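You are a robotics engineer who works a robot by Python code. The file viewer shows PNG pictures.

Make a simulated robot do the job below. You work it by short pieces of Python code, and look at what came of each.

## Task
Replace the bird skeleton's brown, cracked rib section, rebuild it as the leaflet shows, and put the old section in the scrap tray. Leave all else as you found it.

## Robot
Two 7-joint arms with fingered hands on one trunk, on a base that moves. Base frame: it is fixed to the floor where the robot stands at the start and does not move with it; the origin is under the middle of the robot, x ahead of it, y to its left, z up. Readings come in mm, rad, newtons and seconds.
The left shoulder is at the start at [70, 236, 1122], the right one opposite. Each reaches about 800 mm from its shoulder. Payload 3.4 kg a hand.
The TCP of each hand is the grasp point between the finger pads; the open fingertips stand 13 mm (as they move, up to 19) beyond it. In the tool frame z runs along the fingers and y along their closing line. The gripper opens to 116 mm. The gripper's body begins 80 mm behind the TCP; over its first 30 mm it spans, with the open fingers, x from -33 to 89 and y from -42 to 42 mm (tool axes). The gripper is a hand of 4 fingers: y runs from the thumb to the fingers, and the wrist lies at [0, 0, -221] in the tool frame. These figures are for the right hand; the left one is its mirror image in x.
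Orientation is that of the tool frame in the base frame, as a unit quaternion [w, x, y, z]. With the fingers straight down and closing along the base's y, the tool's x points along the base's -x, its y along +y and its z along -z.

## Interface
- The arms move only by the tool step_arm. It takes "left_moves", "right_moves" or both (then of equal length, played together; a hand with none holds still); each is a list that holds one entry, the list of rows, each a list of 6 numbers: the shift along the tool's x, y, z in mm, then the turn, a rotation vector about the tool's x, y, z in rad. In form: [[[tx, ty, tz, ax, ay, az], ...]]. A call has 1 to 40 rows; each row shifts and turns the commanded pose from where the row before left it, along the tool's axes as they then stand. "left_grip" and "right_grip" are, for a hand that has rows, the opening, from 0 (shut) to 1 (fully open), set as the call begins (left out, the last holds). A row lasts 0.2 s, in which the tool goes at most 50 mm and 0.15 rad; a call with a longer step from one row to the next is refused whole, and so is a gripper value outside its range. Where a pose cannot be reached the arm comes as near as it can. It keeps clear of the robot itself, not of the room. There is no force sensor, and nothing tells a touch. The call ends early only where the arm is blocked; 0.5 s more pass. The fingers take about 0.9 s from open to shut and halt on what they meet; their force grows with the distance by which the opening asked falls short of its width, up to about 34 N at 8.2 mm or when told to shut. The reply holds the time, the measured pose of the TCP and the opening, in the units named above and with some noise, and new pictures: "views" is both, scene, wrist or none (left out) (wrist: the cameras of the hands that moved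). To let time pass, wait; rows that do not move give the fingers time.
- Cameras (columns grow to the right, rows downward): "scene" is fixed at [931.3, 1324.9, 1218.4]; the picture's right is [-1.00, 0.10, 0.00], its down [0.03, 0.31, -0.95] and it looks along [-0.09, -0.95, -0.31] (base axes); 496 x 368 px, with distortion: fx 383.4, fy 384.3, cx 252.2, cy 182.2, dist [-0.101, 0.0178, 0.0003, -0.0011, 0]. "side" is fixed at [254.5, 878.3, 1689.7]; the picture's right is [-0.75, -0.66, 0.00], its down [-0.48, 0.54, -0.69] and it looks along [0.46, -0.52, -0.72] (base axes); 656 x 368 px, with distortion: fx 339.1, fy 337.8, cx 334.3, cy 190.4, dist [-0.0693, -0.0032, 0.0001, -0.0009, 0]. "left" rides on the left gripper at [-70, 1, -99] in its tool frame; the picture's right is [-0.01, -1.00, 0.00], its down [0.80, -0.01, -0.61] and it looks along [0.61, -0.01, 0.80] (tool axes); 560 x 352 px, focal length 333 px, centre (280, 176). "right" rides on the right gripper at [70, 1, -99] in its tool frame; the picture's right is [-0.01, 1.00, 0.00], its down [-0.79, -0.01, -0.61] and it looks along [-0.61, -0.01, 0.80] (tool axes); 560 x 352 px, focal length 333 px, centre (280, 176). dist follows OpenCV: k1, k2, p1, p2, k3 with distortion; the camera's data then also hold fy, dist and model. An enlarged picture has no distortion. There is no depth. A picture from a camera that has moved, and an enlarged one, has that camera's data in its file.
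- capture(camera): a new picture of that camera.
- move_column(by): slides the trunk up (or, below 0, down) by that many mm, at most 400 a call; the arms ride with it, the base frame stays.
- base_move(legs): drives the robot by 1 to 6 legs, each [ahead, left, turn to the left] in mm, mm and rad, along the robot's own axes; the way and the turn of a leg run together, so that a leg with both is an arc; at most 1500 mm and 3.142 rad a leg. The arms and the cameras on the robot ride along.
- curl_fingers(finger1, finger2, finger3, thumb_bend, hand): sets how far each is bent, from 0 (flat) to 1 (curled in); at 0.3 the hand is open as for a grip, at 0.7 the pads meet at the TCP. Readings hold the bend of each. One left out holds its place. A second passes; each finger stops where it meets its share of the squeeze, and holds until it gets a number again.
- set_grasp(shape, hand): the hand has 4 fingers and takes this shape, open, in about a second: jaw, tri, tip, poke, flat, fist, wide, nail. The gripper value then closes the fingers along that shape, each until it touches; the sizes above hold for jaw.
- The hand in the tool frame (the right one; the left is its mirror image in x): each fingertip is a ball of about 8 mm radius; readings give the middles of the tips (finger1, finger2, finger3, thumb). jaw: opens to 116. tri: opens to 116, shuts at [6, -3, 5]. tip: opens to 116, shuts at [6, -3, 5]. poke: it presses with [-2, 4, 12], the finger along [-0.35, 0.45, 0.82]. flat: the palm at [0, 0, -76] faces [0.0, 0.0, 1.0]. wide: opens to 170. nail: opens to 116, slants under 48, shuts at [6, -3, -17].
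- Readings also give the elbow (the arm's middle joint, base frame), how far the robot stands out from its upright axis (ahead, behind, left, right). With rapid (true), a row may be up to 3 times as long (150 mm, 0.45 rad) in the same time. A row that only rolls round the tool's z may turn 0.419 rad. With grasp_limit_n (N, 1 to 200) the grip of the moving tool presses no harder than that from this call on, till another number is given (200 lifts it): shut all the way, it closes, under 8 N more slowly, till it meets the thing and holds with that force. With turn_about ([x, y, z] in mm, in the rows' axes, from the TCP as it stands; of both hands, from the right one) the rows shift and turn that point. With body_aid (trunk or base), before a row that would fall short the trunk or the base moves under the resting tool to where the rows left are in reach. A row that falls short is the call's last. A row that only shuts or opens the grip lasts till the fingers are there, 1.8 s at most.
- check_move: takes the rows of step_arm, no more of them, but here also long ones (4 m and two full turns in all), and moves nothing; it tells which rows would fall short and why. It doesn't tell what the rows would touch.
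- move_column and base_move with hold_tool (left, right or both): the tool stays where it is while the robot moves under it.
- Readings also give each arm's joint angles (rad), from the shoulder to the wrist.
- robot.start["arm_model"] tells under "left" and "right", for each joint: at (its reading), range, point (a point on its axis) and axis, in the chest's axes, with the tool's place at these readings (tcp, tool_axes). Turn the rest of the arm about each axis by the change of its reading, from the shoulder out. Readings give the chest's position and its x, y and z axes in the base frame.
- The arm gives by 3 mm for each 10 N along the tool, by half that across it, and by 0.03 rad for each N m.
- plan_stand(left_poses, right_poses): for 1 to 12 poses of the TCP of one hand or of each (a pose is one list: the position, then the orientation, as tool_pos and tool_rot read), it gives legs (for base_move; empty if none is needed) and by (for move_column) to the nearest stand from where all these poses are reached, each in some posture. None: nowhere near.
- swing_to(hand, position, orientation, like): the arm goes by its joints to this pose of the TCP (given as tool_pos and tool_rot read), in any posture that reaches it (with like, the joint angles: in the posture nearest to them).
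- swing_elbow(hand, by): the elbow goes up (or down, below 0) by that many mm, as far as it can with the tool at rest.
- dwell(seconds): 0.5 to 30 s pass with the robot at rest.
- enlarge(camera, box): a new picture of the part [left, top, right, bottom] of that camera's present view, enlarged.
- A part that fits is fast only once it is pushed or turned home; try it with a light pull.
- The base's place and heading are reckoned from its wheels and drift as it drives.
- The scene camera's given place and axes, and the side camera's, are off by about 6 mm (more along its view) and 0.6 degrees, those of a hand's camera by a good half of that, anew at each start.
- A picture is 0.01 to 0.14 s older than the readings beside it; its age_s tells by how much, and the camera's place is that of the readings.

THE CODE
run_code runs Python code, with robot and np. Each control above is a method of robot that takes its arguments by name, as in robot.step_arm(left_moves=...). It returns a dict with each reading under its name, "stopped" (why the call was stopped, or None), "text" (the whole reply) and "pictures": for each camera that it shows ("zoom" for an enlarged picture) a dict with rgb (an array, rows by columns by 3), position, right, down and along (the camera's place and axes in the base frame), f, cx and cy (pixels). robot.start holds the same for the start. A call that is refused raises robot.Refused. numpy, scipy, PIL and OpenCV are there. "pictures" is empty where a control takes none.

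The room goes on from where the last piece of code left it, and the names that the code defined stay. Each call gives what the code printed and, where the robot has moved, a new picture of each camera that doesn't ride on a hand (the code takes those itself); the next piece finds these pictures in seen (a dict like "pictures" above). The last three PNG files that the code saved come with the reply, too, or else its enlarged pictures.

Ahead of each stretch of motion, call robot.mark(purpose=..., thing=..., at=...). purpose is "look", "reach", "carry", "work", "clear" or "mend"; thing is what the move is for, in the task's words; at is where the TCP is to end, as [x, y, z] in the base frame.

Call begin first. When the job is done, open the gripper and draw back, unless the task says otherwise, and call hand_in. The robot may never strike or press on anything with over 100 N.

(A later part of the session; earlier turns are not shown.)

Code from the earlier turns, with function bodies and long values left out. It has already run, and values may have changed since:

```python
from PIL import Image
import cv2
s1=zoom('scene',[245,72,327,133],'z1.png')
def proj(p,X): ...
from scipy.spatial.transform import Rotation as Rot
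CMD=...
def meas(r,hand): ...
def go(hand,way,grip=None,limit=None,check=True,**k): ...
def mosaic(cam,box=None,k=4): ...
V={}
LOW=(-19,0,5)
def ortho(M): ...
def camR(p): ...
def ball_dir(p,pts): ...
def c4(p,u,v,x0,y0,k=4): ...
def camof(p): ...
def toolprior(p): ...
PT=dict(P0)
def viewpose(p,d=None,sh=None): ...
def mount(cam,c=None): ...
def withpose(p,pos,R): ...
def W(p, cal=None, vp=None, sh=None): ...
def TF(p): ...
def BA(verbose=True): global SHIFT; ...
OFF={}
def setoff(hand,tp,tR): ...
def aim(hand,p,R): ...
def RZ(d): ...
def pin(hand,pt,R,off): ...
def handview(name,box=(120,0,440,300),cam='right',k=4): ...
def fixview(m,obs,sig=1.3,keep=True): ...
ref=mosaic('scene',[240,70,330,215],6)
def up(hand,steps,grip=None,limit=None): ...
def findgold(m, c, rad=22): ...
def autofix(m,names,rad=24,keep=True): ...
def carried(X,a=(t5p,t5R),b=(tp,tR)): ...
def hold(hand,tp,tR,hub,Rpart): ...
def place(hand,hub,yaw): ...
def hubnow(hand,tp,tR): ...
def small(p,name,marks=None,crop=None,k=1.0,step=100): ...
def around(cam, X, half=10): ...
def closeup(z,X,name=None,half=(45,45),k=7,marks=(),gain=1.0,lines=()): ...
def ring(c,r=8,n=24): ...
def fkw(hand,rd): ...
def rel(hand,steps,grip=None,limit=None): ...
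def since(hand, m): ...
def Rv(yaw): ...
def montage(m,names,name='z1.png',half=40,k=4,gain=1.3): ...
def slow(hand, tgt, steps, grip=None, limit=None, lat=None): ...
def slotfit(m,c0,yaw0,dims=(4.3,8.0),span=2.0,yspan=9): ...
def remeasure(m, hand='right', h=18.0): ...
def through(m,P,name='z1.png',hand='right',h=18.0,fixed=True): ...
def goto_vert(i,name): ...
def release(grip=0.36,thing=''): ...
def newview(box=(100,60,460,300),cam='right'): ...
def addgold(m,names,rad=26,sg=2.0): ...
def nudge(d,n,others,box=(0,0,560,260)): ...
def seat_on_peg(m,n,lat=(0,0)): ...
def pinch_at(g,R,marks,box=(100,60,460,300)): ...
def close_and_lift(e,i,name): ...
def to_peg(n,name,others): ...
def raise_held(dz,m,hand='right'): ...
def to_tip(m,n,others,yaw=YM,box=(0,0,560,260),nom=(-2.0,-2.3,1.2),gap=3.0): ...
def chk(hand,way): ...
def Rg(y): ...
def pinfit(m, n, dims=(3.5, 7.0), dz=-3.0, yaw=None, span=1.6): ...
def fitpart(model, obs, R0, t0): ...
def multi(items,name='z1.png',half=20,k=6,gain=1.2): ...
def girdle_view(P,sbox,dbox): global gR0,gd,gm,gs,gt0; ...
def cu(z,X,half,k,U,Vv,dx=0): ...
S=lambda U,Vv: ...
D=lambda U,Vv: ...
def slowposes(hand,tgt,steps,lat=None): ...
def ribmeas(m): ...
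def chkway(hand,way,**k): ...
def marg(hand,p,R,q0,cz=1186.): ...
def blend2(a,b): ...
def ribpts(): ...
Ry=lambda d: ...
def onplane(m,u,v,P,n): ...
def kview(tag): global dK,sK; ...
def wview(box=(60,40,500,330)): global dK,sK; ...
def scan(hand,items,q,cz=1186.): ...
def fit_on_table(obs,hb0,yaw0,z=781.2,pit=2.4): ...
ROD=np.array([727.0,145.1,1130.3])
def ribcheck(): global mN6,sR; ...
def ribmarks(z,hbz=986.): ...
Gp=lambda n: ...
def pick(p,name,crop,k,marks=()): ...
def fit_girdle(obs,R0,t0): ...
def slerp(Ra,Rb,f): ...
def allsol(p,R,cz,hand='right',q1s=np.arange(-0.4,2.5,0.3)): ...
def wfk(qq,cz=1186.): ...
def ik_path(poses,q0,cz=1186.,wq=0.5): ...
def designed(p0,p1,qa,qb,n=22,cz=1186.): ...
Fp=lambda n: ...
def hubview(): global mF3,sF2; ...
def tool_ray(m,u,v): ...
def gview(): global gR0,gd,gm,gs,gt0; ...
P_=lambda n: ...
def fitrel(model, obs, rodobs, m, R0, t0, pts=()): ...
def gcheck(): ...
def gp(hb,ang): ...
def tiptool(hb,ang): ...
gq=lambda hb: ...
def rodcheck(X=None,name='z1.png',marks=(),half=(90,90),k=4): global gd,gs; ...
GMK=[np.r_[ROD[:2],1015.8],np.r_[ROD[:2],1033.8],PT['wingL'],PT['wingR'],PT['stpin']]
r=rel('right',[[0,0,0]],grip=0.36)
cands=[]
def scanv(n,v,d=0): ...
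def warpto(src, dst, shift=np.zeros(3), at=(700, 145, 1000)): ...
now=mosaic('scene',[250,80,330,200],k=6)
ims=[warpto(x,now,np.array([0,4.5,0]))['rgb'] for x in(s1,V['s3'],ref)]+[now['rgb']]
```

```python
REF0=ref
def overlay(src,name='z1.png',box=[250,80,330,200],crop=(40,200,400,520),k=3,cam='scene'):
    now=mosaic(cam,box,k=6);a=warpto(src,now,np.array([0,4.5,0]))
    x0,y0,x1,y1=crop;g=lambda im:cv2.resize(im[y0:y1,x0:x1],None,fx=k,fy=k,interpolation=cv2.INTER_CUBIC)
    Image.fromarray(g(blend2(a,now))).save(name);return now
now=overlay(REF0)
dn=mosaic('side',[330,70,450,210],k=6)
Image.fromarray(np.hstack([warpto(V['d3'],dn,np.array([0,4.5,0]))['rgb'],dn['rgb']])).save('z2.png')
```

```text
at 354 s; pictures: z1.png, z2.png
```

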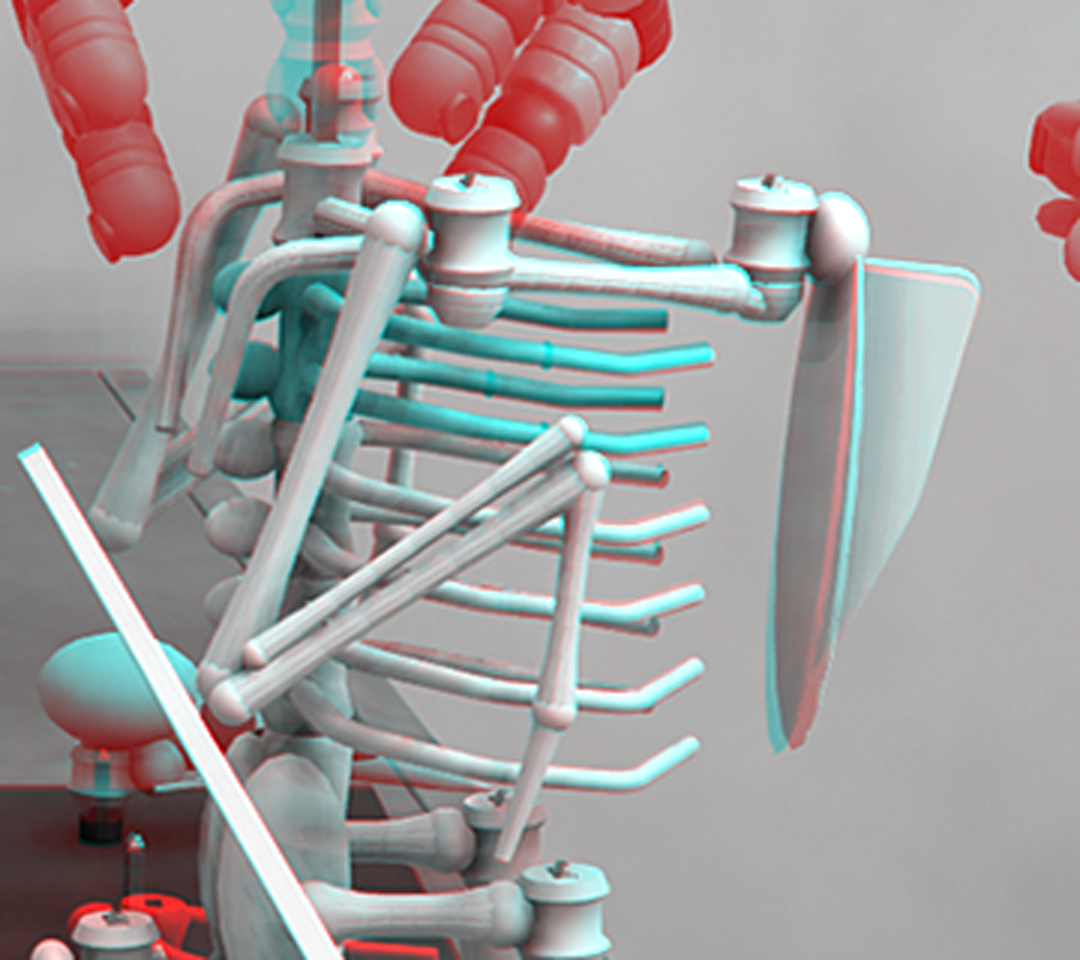

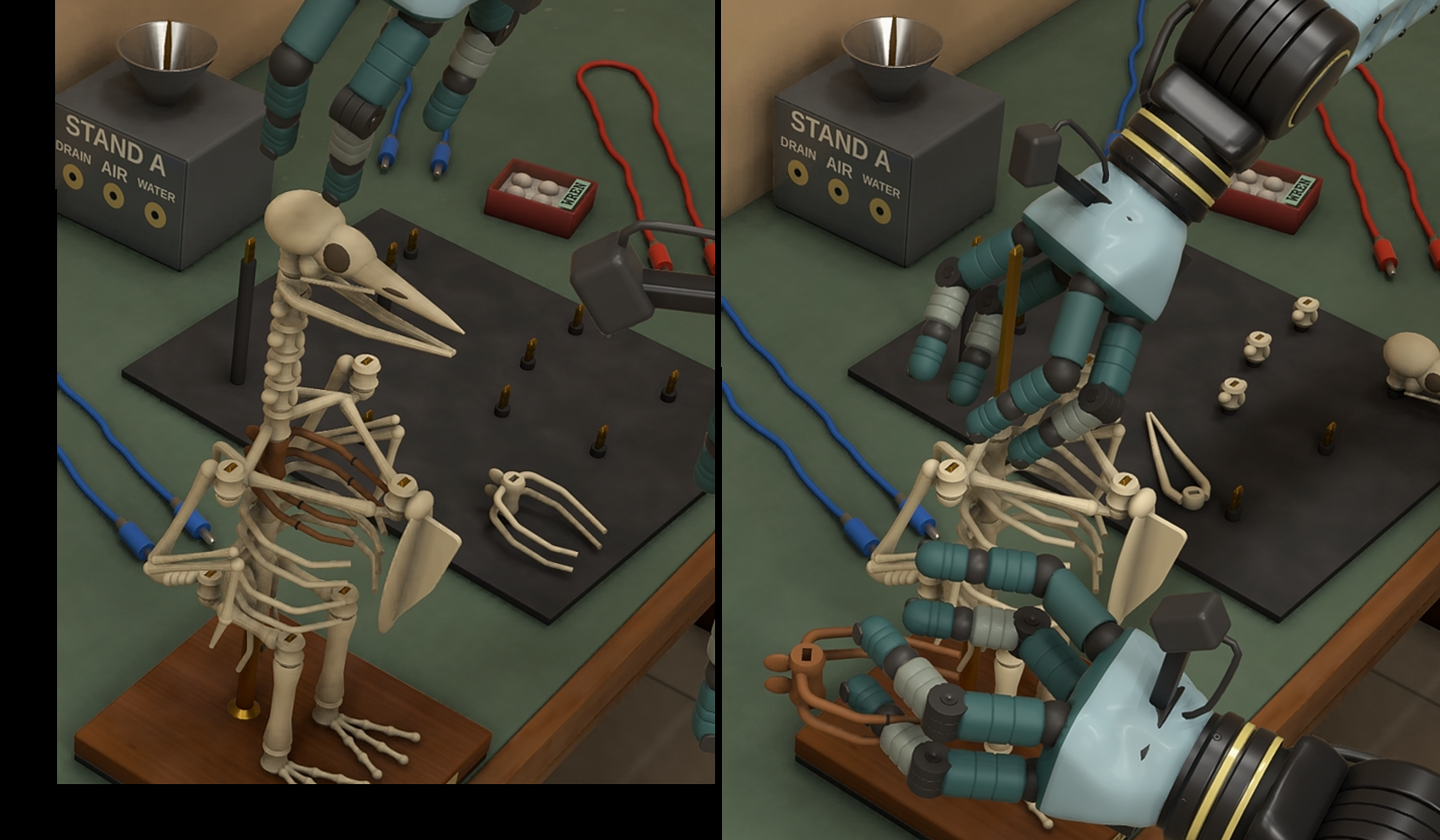

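```python
OFF['right']=(np.array([3.0,-0.8,-0.7]),Rot.from_rotvec(np.radians([0.1,-0.85,-0.75])).as_matrix())
RP=OFF['right'][1]@CMD['right'][1]
tgt=pin('right',np.r_[PT['wingR'][:2],1055],RP,LOW)
robot.mark(purpose='reach',thing='right wing: press its hub home',at=tgt[0].round().tolist())
p,R=CMD['right']
r=go('right',[(p+[-1,-3,26],R),(p*0.4+tgt[0]*0.6+[0,0,16],R),tgt],vmax=18,blend=8)
m=newview((140,100,420,300));tp,tR=autofix(m,['wingL','wingR','hipR','tailpin'],rad=18,keep=False)
print('LOW-pin',tp+tR@LOW-PT['wingR']);small(m,'z3.png',marks=[proj(W(m),PT['wingR']),proj(W(m),tp+tR@LOW),proj(W(m),np.r_[(tp+tR@LOW)[:2],1036])],k=0.8)
rodcheck(X=PT['wingR'],marks=[PT['wingR'],tp+tR@LOW],half=(90,90),k=4)
```

```text
right t 356.0 n 7 stop None pos [ 716.5   95.6 1070.9] dpos [ 3.1  0.9 -1.6] drot(deg) [ 0.25 -0.91 -0.67] gap 42.0 q [ 1.57  0.8  -1.42  1.97  1.27 -1.01  2.14] chest z 1184.2
[('wingR', 588.7, 380.6), ('hipR', 427.1, 327.6), ('tailpin', 689.4, 89.9)]
view v129 dev [-0.21  0.29  0.06] [-0.01 -0.01 -0.11] res px [ -0.3   0.1  -2.5 -10.7   4.2   5.9] 
   true-cmd [ 2.99  0.76 -2.46] [ 0.21 -0.91 -0.76]
LOW-pin [ 0.    1.59 16.98]
[array([246.8,  17.4]), array([251.9,  77.5])]
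at 356 s; pictures: scene, side, z3.png, z1.png
```

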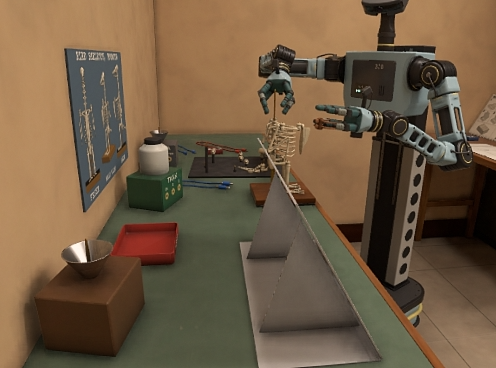

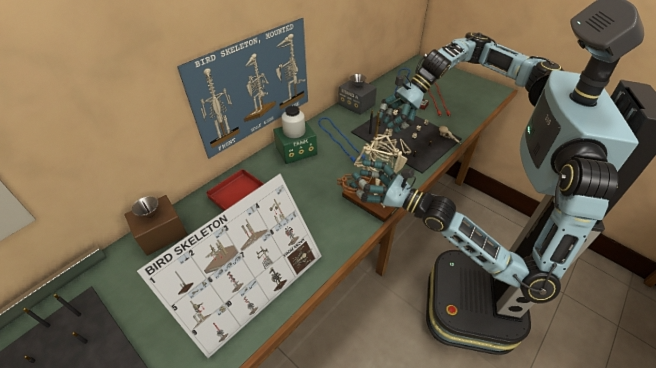

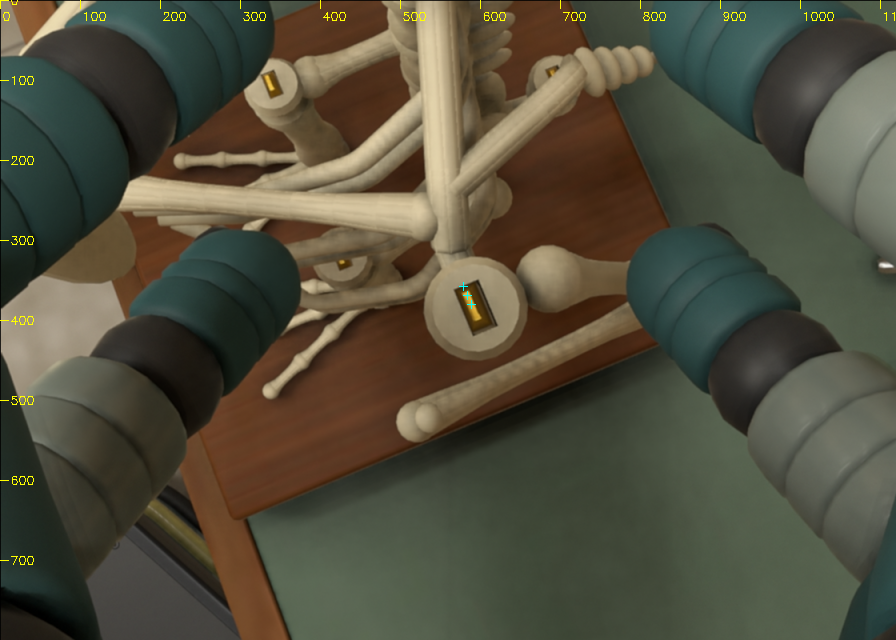

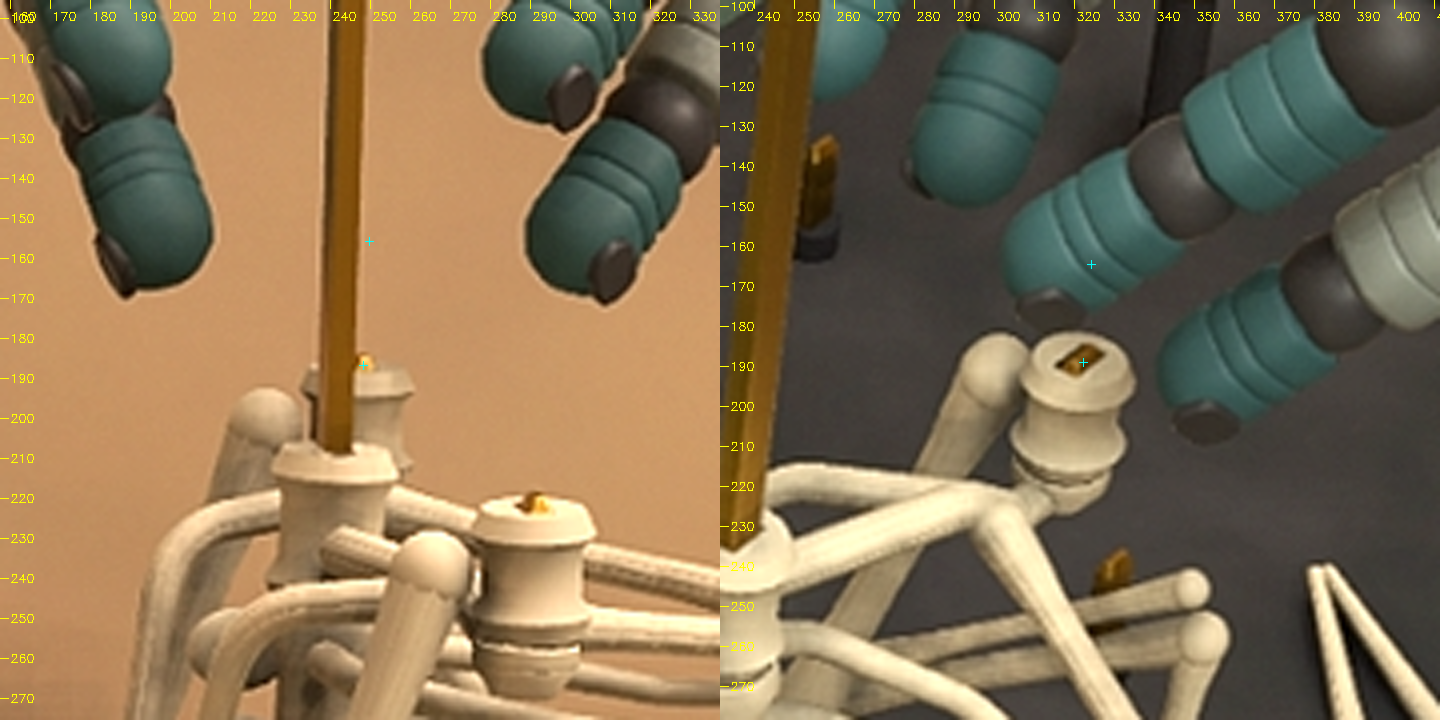

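```python
robot.mark(purpose='work',thing='right wing: press its hub home',at=(CMD['right'][0]+[0,-1.5,-14]).round().tolist())
m_wing0=m
r=rel('right',[[0.2,-0.8,-1.5],[0.1,-0.6,-2],[0,-0.2,-2],[0,0,-2.5],[0,0,-2.5],[0,0,-2],[0,0,-1.5]],grip=0.02)
tp,tR=meas(r,'right');print(tp+tR@LOW,r['right_fingertips'])
m=newview((140,100,420,300));small(m,'z3.png',k=0.7)
rodcheck(X=PT['wingR'],marks=[PT['wingR'],PT['wingL'],tp+tR@LOW],half=(70,60),k=5)
```

```text
right t 358.0 n 7 stop None pos [ 717.8   94.5 1057.2] dpos [ 4.1  1.4 -1.3] drot(deg) [ 0.08 -0.97 -0.89] gap 2.3 q [ 1.54  0.82 -1.43  1.99  1.24 -0.99  2.14] chest z 1184.2
[ 713.38   85.29 1040.42] [[19.3, 8.3, 5.1], [-19.8, 10.6, 4.4], [-19.2, -6.9, 4.8], [18.7, -7.9, 4.8]]
[array([246.8,  17.4]), array([251.9,  77.5])]
at 358 s; pictures: scene, side, z3.png, z1.png
```

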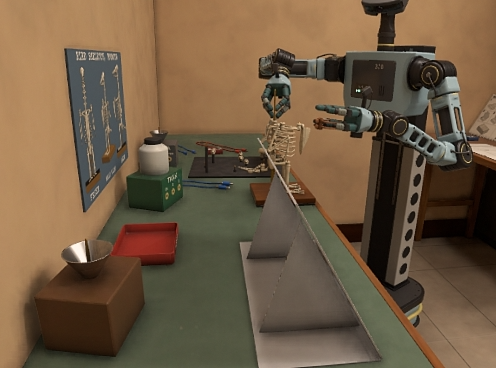

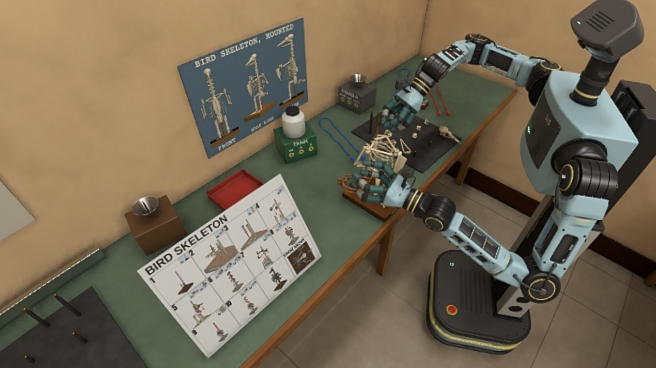

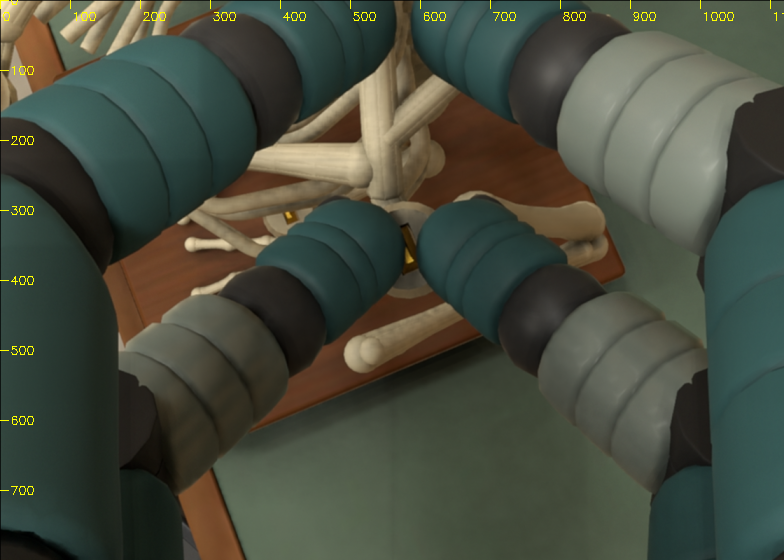

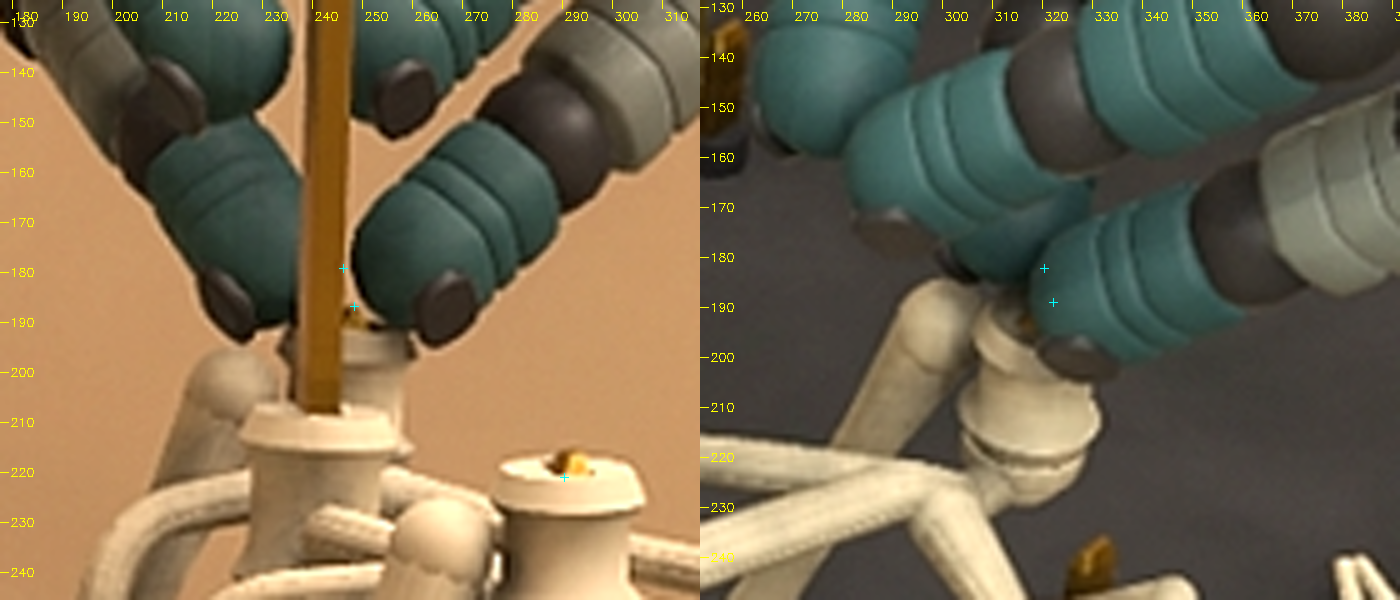

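```python
r=rel('right',[[0,0,-1.2],[0,0,-1.2]])
tp,tR=meas(r,'right');print(tp+tR@LOW,r['right_fingertips'])
rodcheck(X=PT['wingR'],marks=[PT['wingR'],PT['wingL'],tp+tR@LOW],half=(70,60),k=5,name='z2.png')
OFF['right']=(np.array([3.2,0.5,-1.3]),OFF['right'][1])
tgt=pin('right',np.r_[PT['stpin'][:2],1044],RP,LOW)
robot.mark(purpose='reach',thing='breastbone: press its hub home',at=tgt[0].round().tolist())
p,R=CMD['right']
r=go('right',[(p+[0,0,18],R),(p*0.3+tgt[0]*0.7+[-6,-4,14],R),tgt],vmax=22,blend=8)
m=newview((140,60,420,300));tp,tR=viewpose(m)
print('LOW-pin',tp+tR@LOW-PT['stpin']);small(m,'z3.png',marks=[proj(W(m),PT['stpin']),proj(W(m),tp+tR@LOW),proj(W(m),np.r_[(tp+tR@LOW)[:2],1026])],k=0.8)
rodcheck(X=np.r_[ROD[:2],1025]+[-45,0,0],marks=GMK+[tp+tR@LOW],half=(125,80),k=3.6)
```

```text
right t 359.0 n 2 stop None pos [ 717.8   94.  1056.4] dpos [4.1 0.9 0.3] drot(deg) [ 0.08 -1.03 -0.74] gap 1.8 q [ 1.53  0.82 -1.44  1.99  1.23 -0.99  2.14] chest z 1184.2
[ 713.42   84.77 1039.62] [[18.5, 8.2, 5.1], [-19.3, 8.8, 4.0], [-19.1, -9.3, 4.6], [18.4, -8.4, 5.1]]
[array([246.8,  17.4]), array([251.9,  77.5])]
right t 360.9 n 7 stop None pos [ 651.9  154.5 1058.4] dpos [ 4.   0.2 -3.7] drot(deg) [ 0.11 -1.01 -0.83] gap 2.5 q [ 1.56  0.57 -1.46  1.98  1.09 -1.08  2.4 ] chest z 1187.1
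LOW-pin [ 0.47 -0.39 15.02]
[array([168.1, -18.3]), array([276., -13.])]
at 361 s; pictures: scene, side, z2.png, z3.png, z1.png
```

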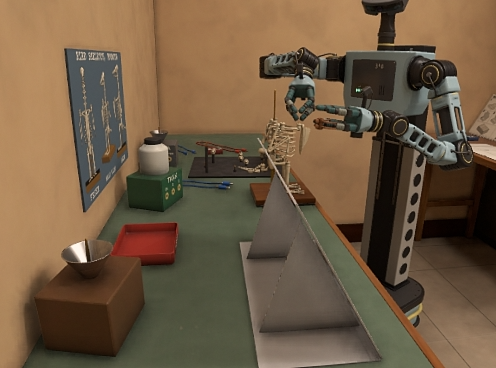

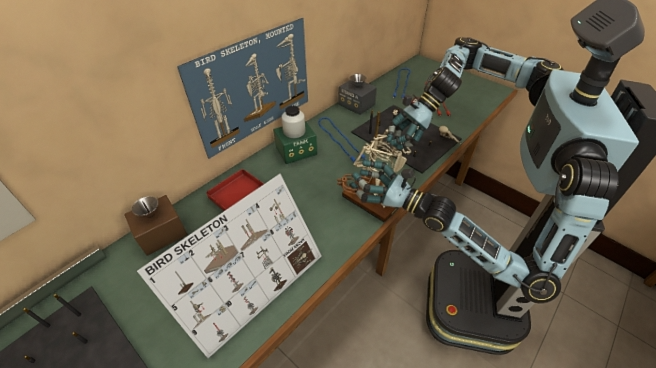

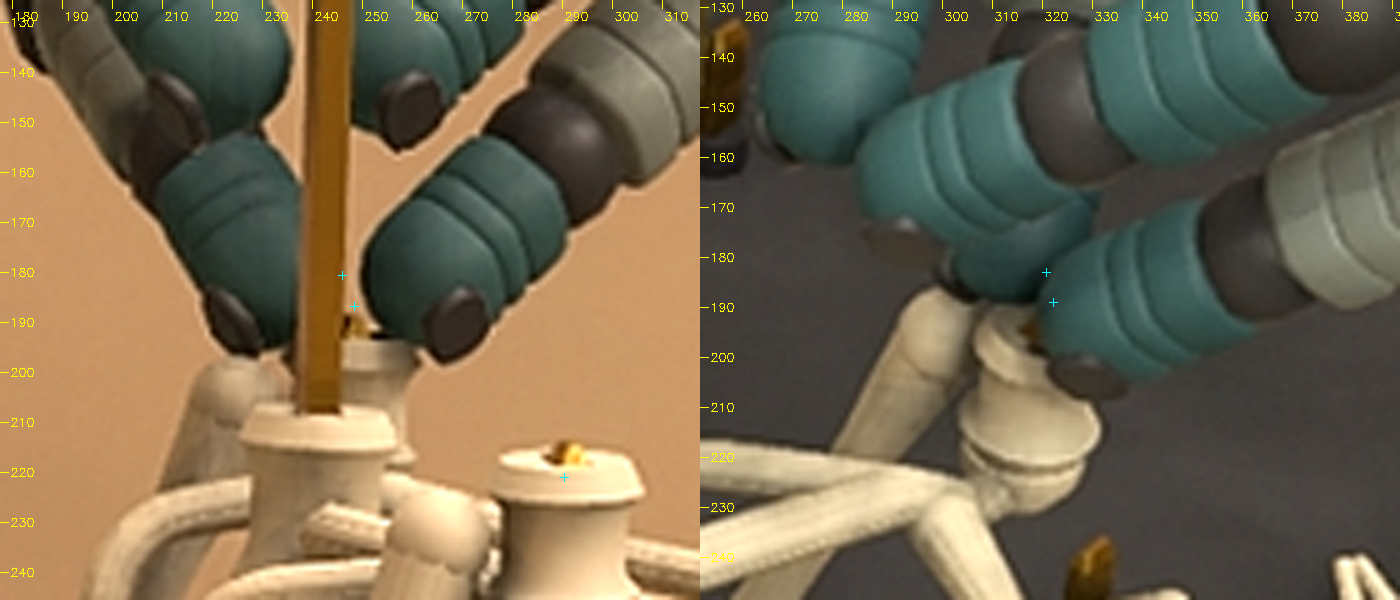

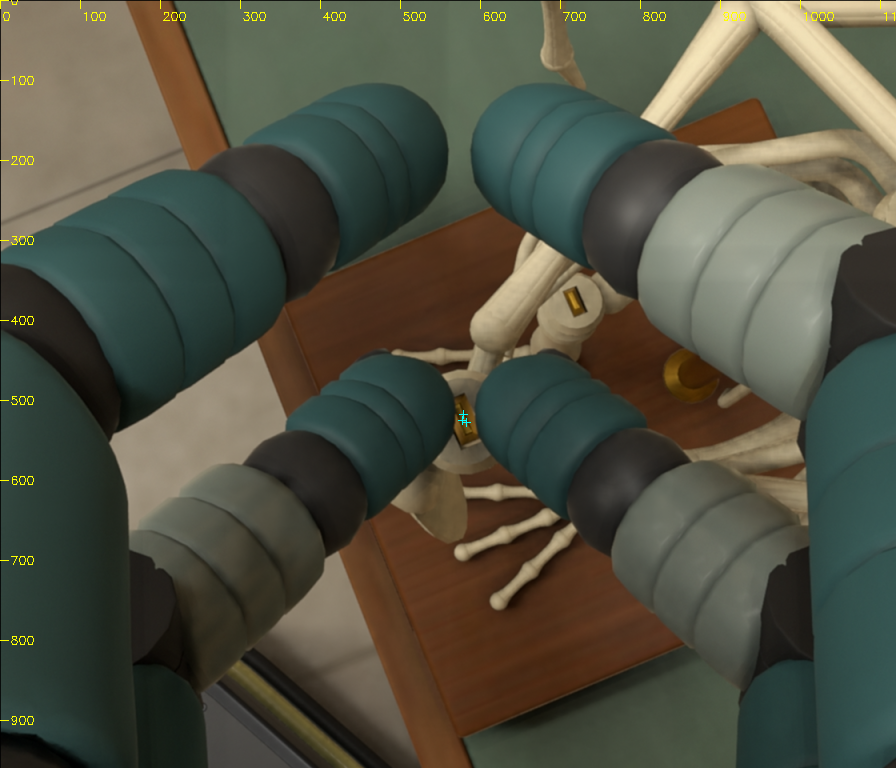

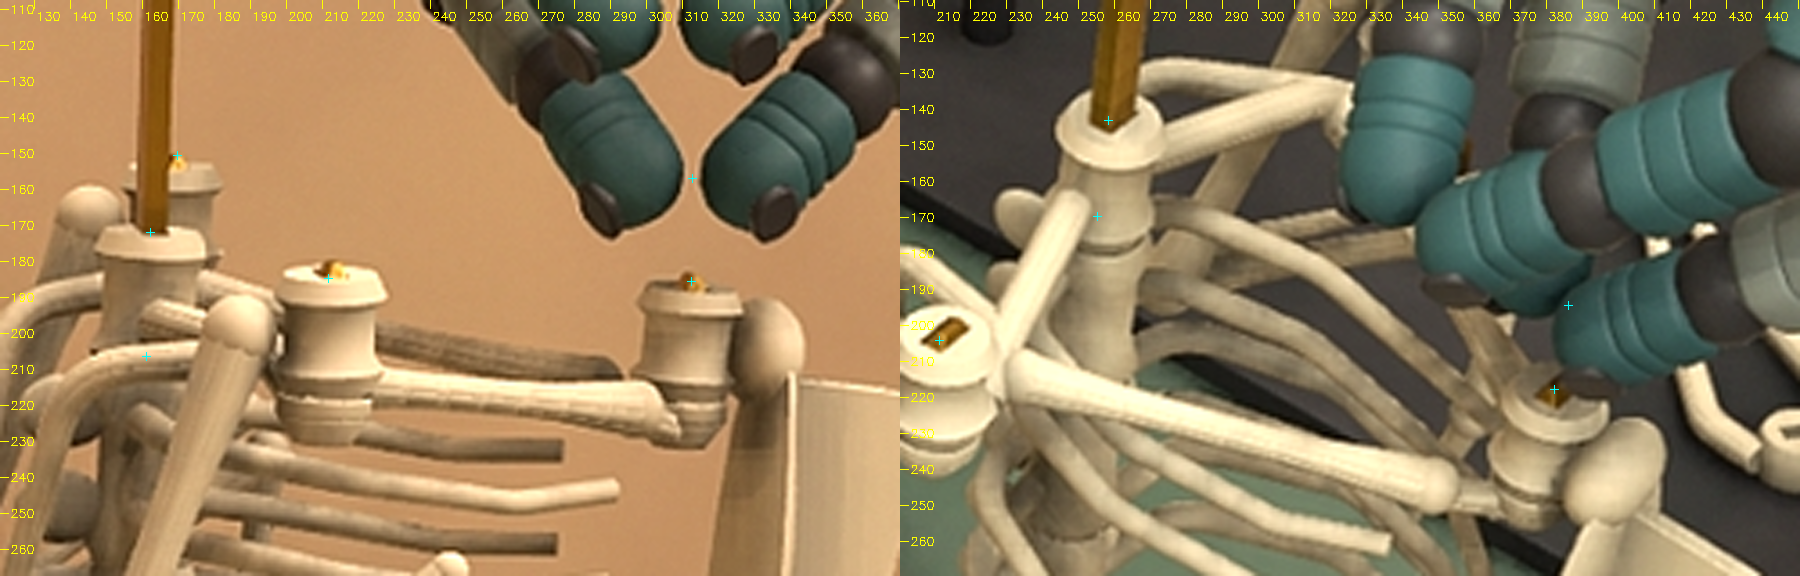

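```python
nowB=overlay(REF0)
Image.fromarray(cv2.resize(blend2(now,nowB)[200:520,40:400],None,fx=3,fy=3,interpolation=cv2.INTER_CUBIC)).save('z2.png')
```

```text
at 361 s; pictures: z1.png, z2.png
```

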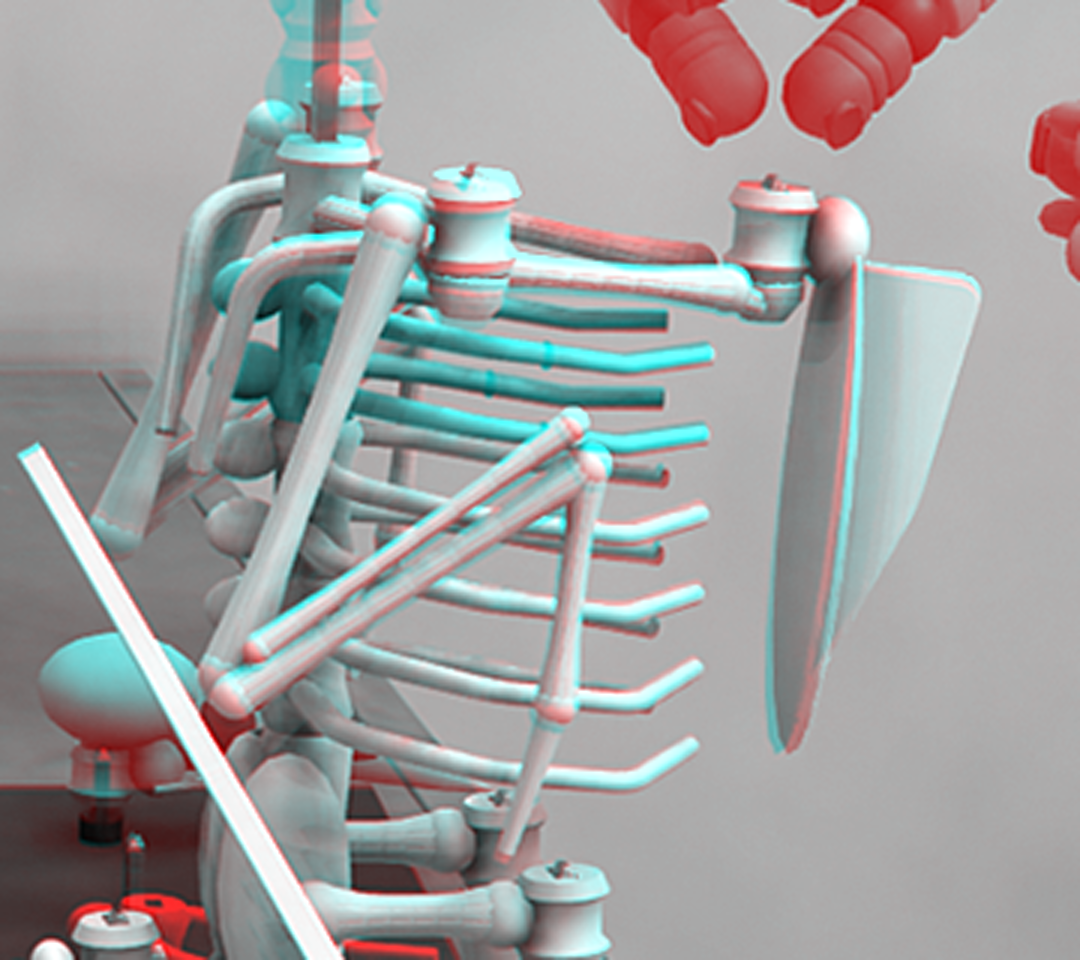

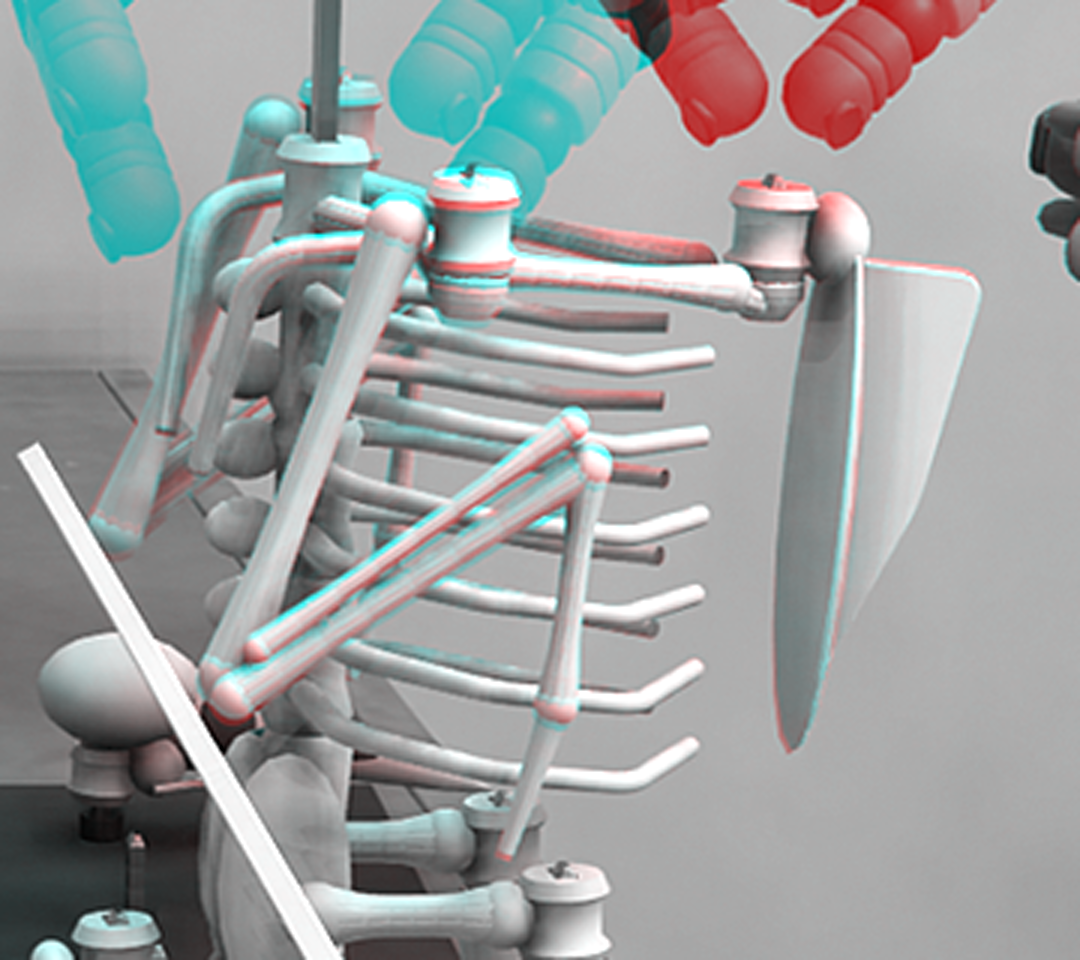

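```python
robot.mark(purpose='work',thing='breastbone: press its hub home',at=(CMD['right'][0]+[0,0,-15]).round().tolist())
r=rel('right',[[0,0.1,-2],[0,0.1,-4],[0,0,-3.5],[0,0,-2.5],[0,0,-2],[0,0,-1.5]])
tp,tR=meas(r,'right');print(tp+tR@LOW,r['right_fingertips'])
rodcheck(X=np.r_[ROD[:2],1025]+[-45,0,0],marks=GMK+[tp+tR@LOW],half=(125,80),k=3.6,name='z2.png')
nowC=overlay(REF0)
```

```text
right t 362.6 n 6 stop None pos [ 651.8  154.7 1046.5] dpos [ 3.9  0.2 -0.1] drot(deg) [ 0.17 -1.09 -0.85] gap 2.8 q [ 1.55  0.57 -1.49  1.98  1.06 -1.05  2.42] chest z 1187.5
[ 647.42  145.51 1029.7 ] [[18.5, 8.2, 5.1], [-19.0, 9.5, 5.0], [-19.2, -9.1, 3.8], [18.4, -8.4, 5.1]]
[array([168.1, -18.3]), array([276., -13.])]
at 363 s; pictures: scene, side, z2.png, z1.png
```

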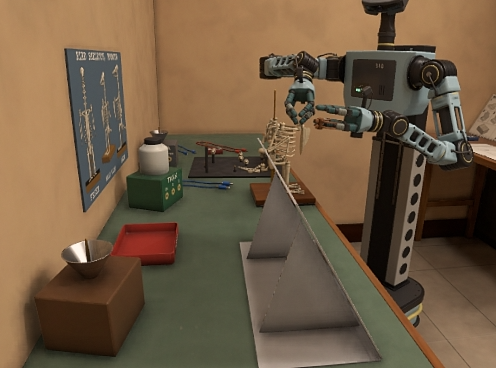

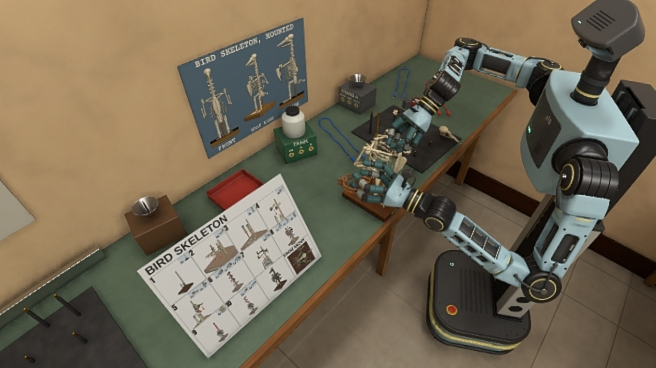

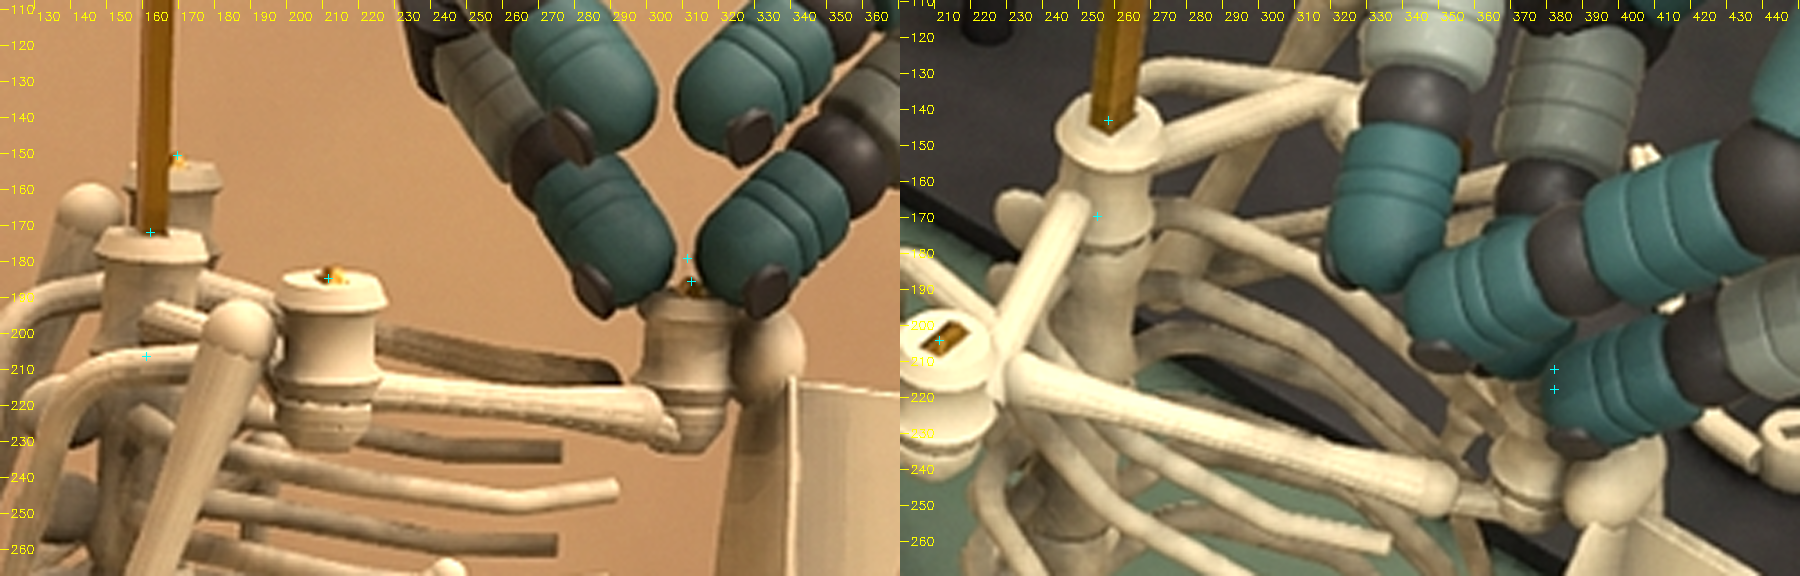

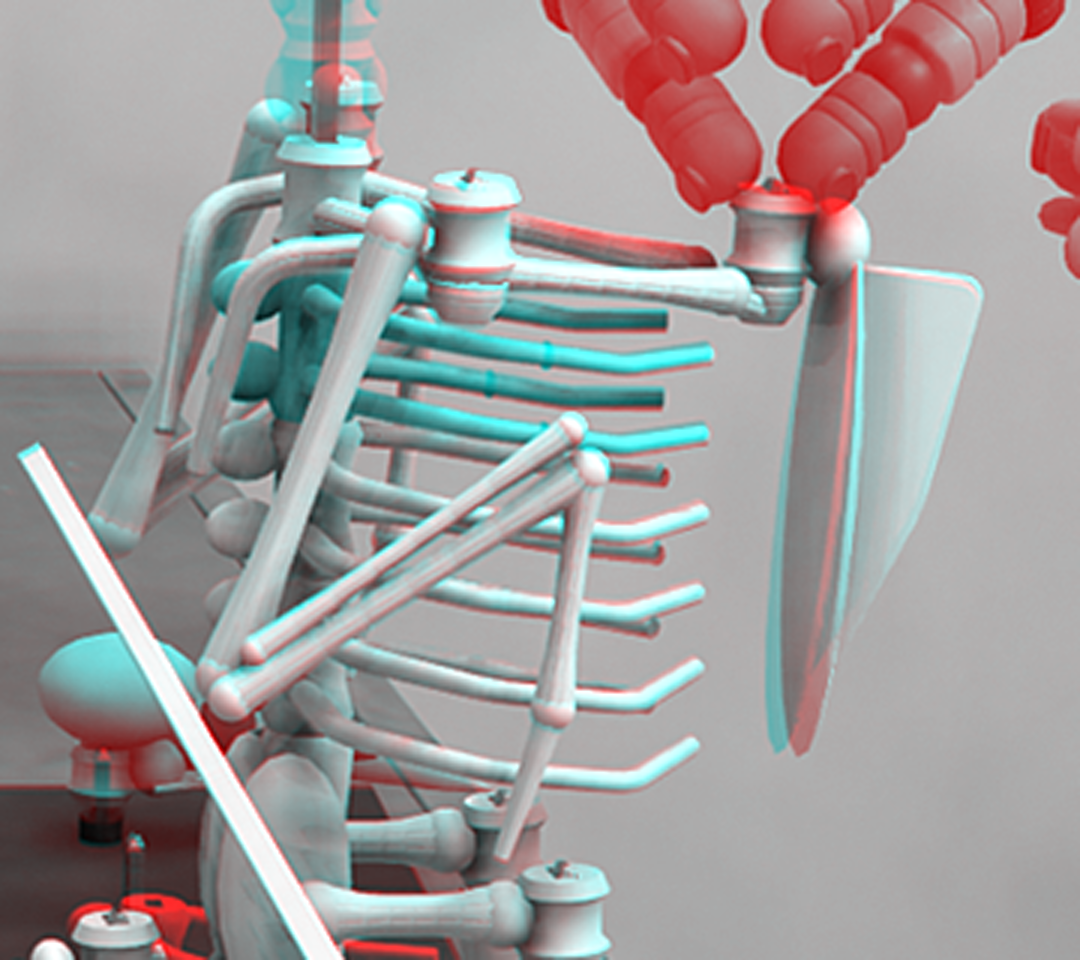

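```python
ax=CMD['right'][1][:,1].copy();ax[2]=0
robot.mark(purpose='work',thing='breastbone: check with a light pull',at=(CMD['right'][0]-4.5*ax+[0,0,-10]).round().tolist())
r=rel('right',[[0,0,3],[0,0,3]])
nowD=overlay(REF0,'z2.png')
r=rel('right',[-2.5*ax,-2*ax+[0,0,-1],[0,0,-4],[0,0,-5],[0,0,-4],[0,0,-1.5]],grip=0.38)
tp,tR=meas(r,'right');print(tp+tR@LOW,r['right_fingertips'])
m=newview((140,60,420,300));small(m,'z3.png',k=0.7)
rodcheck(X=np.r_[ROD[:2],1025]+[-65,0,0],marks=GMK+[tp+tR@LOW],half=(125,80),k=3.6,name='z1.png')
```

```text
right t 363.6 n 2 stop None pos [ 652.   154.5 1050.4] dpos [ 4.1 -0.  -2.2] drot(deg) [-0.01 -0.91 -0.77] gap 2.3 q [ 1.56  0.57 -1.48  1.98  1.07 -1.06  2.41] chest z 1187.3
right t 365.2 n 6 stop None pos [ 646.3  156.6 1035. ] dpos [ 2.6  0.4 -2.1] drot(deg) [ 0.01 -0.82 -0.56] gap 43.8 q [ 1.53  0.56 -1.5   1.99  1.02 -1.05  2.44] chest z 1187.8
[ 641.89  147.34 1018.24] [[19.2, 30.4, 4.8], [-18.9, 31.1, 5.0], [-19.6, -30.4, 5.2], [18.8, -29.9, 4.9]]
[array([132.1, -17.7]), array([240.1, -30.8])]
at 365 s; pictures: scene, side, z2.png, z3.png, z1.png
```

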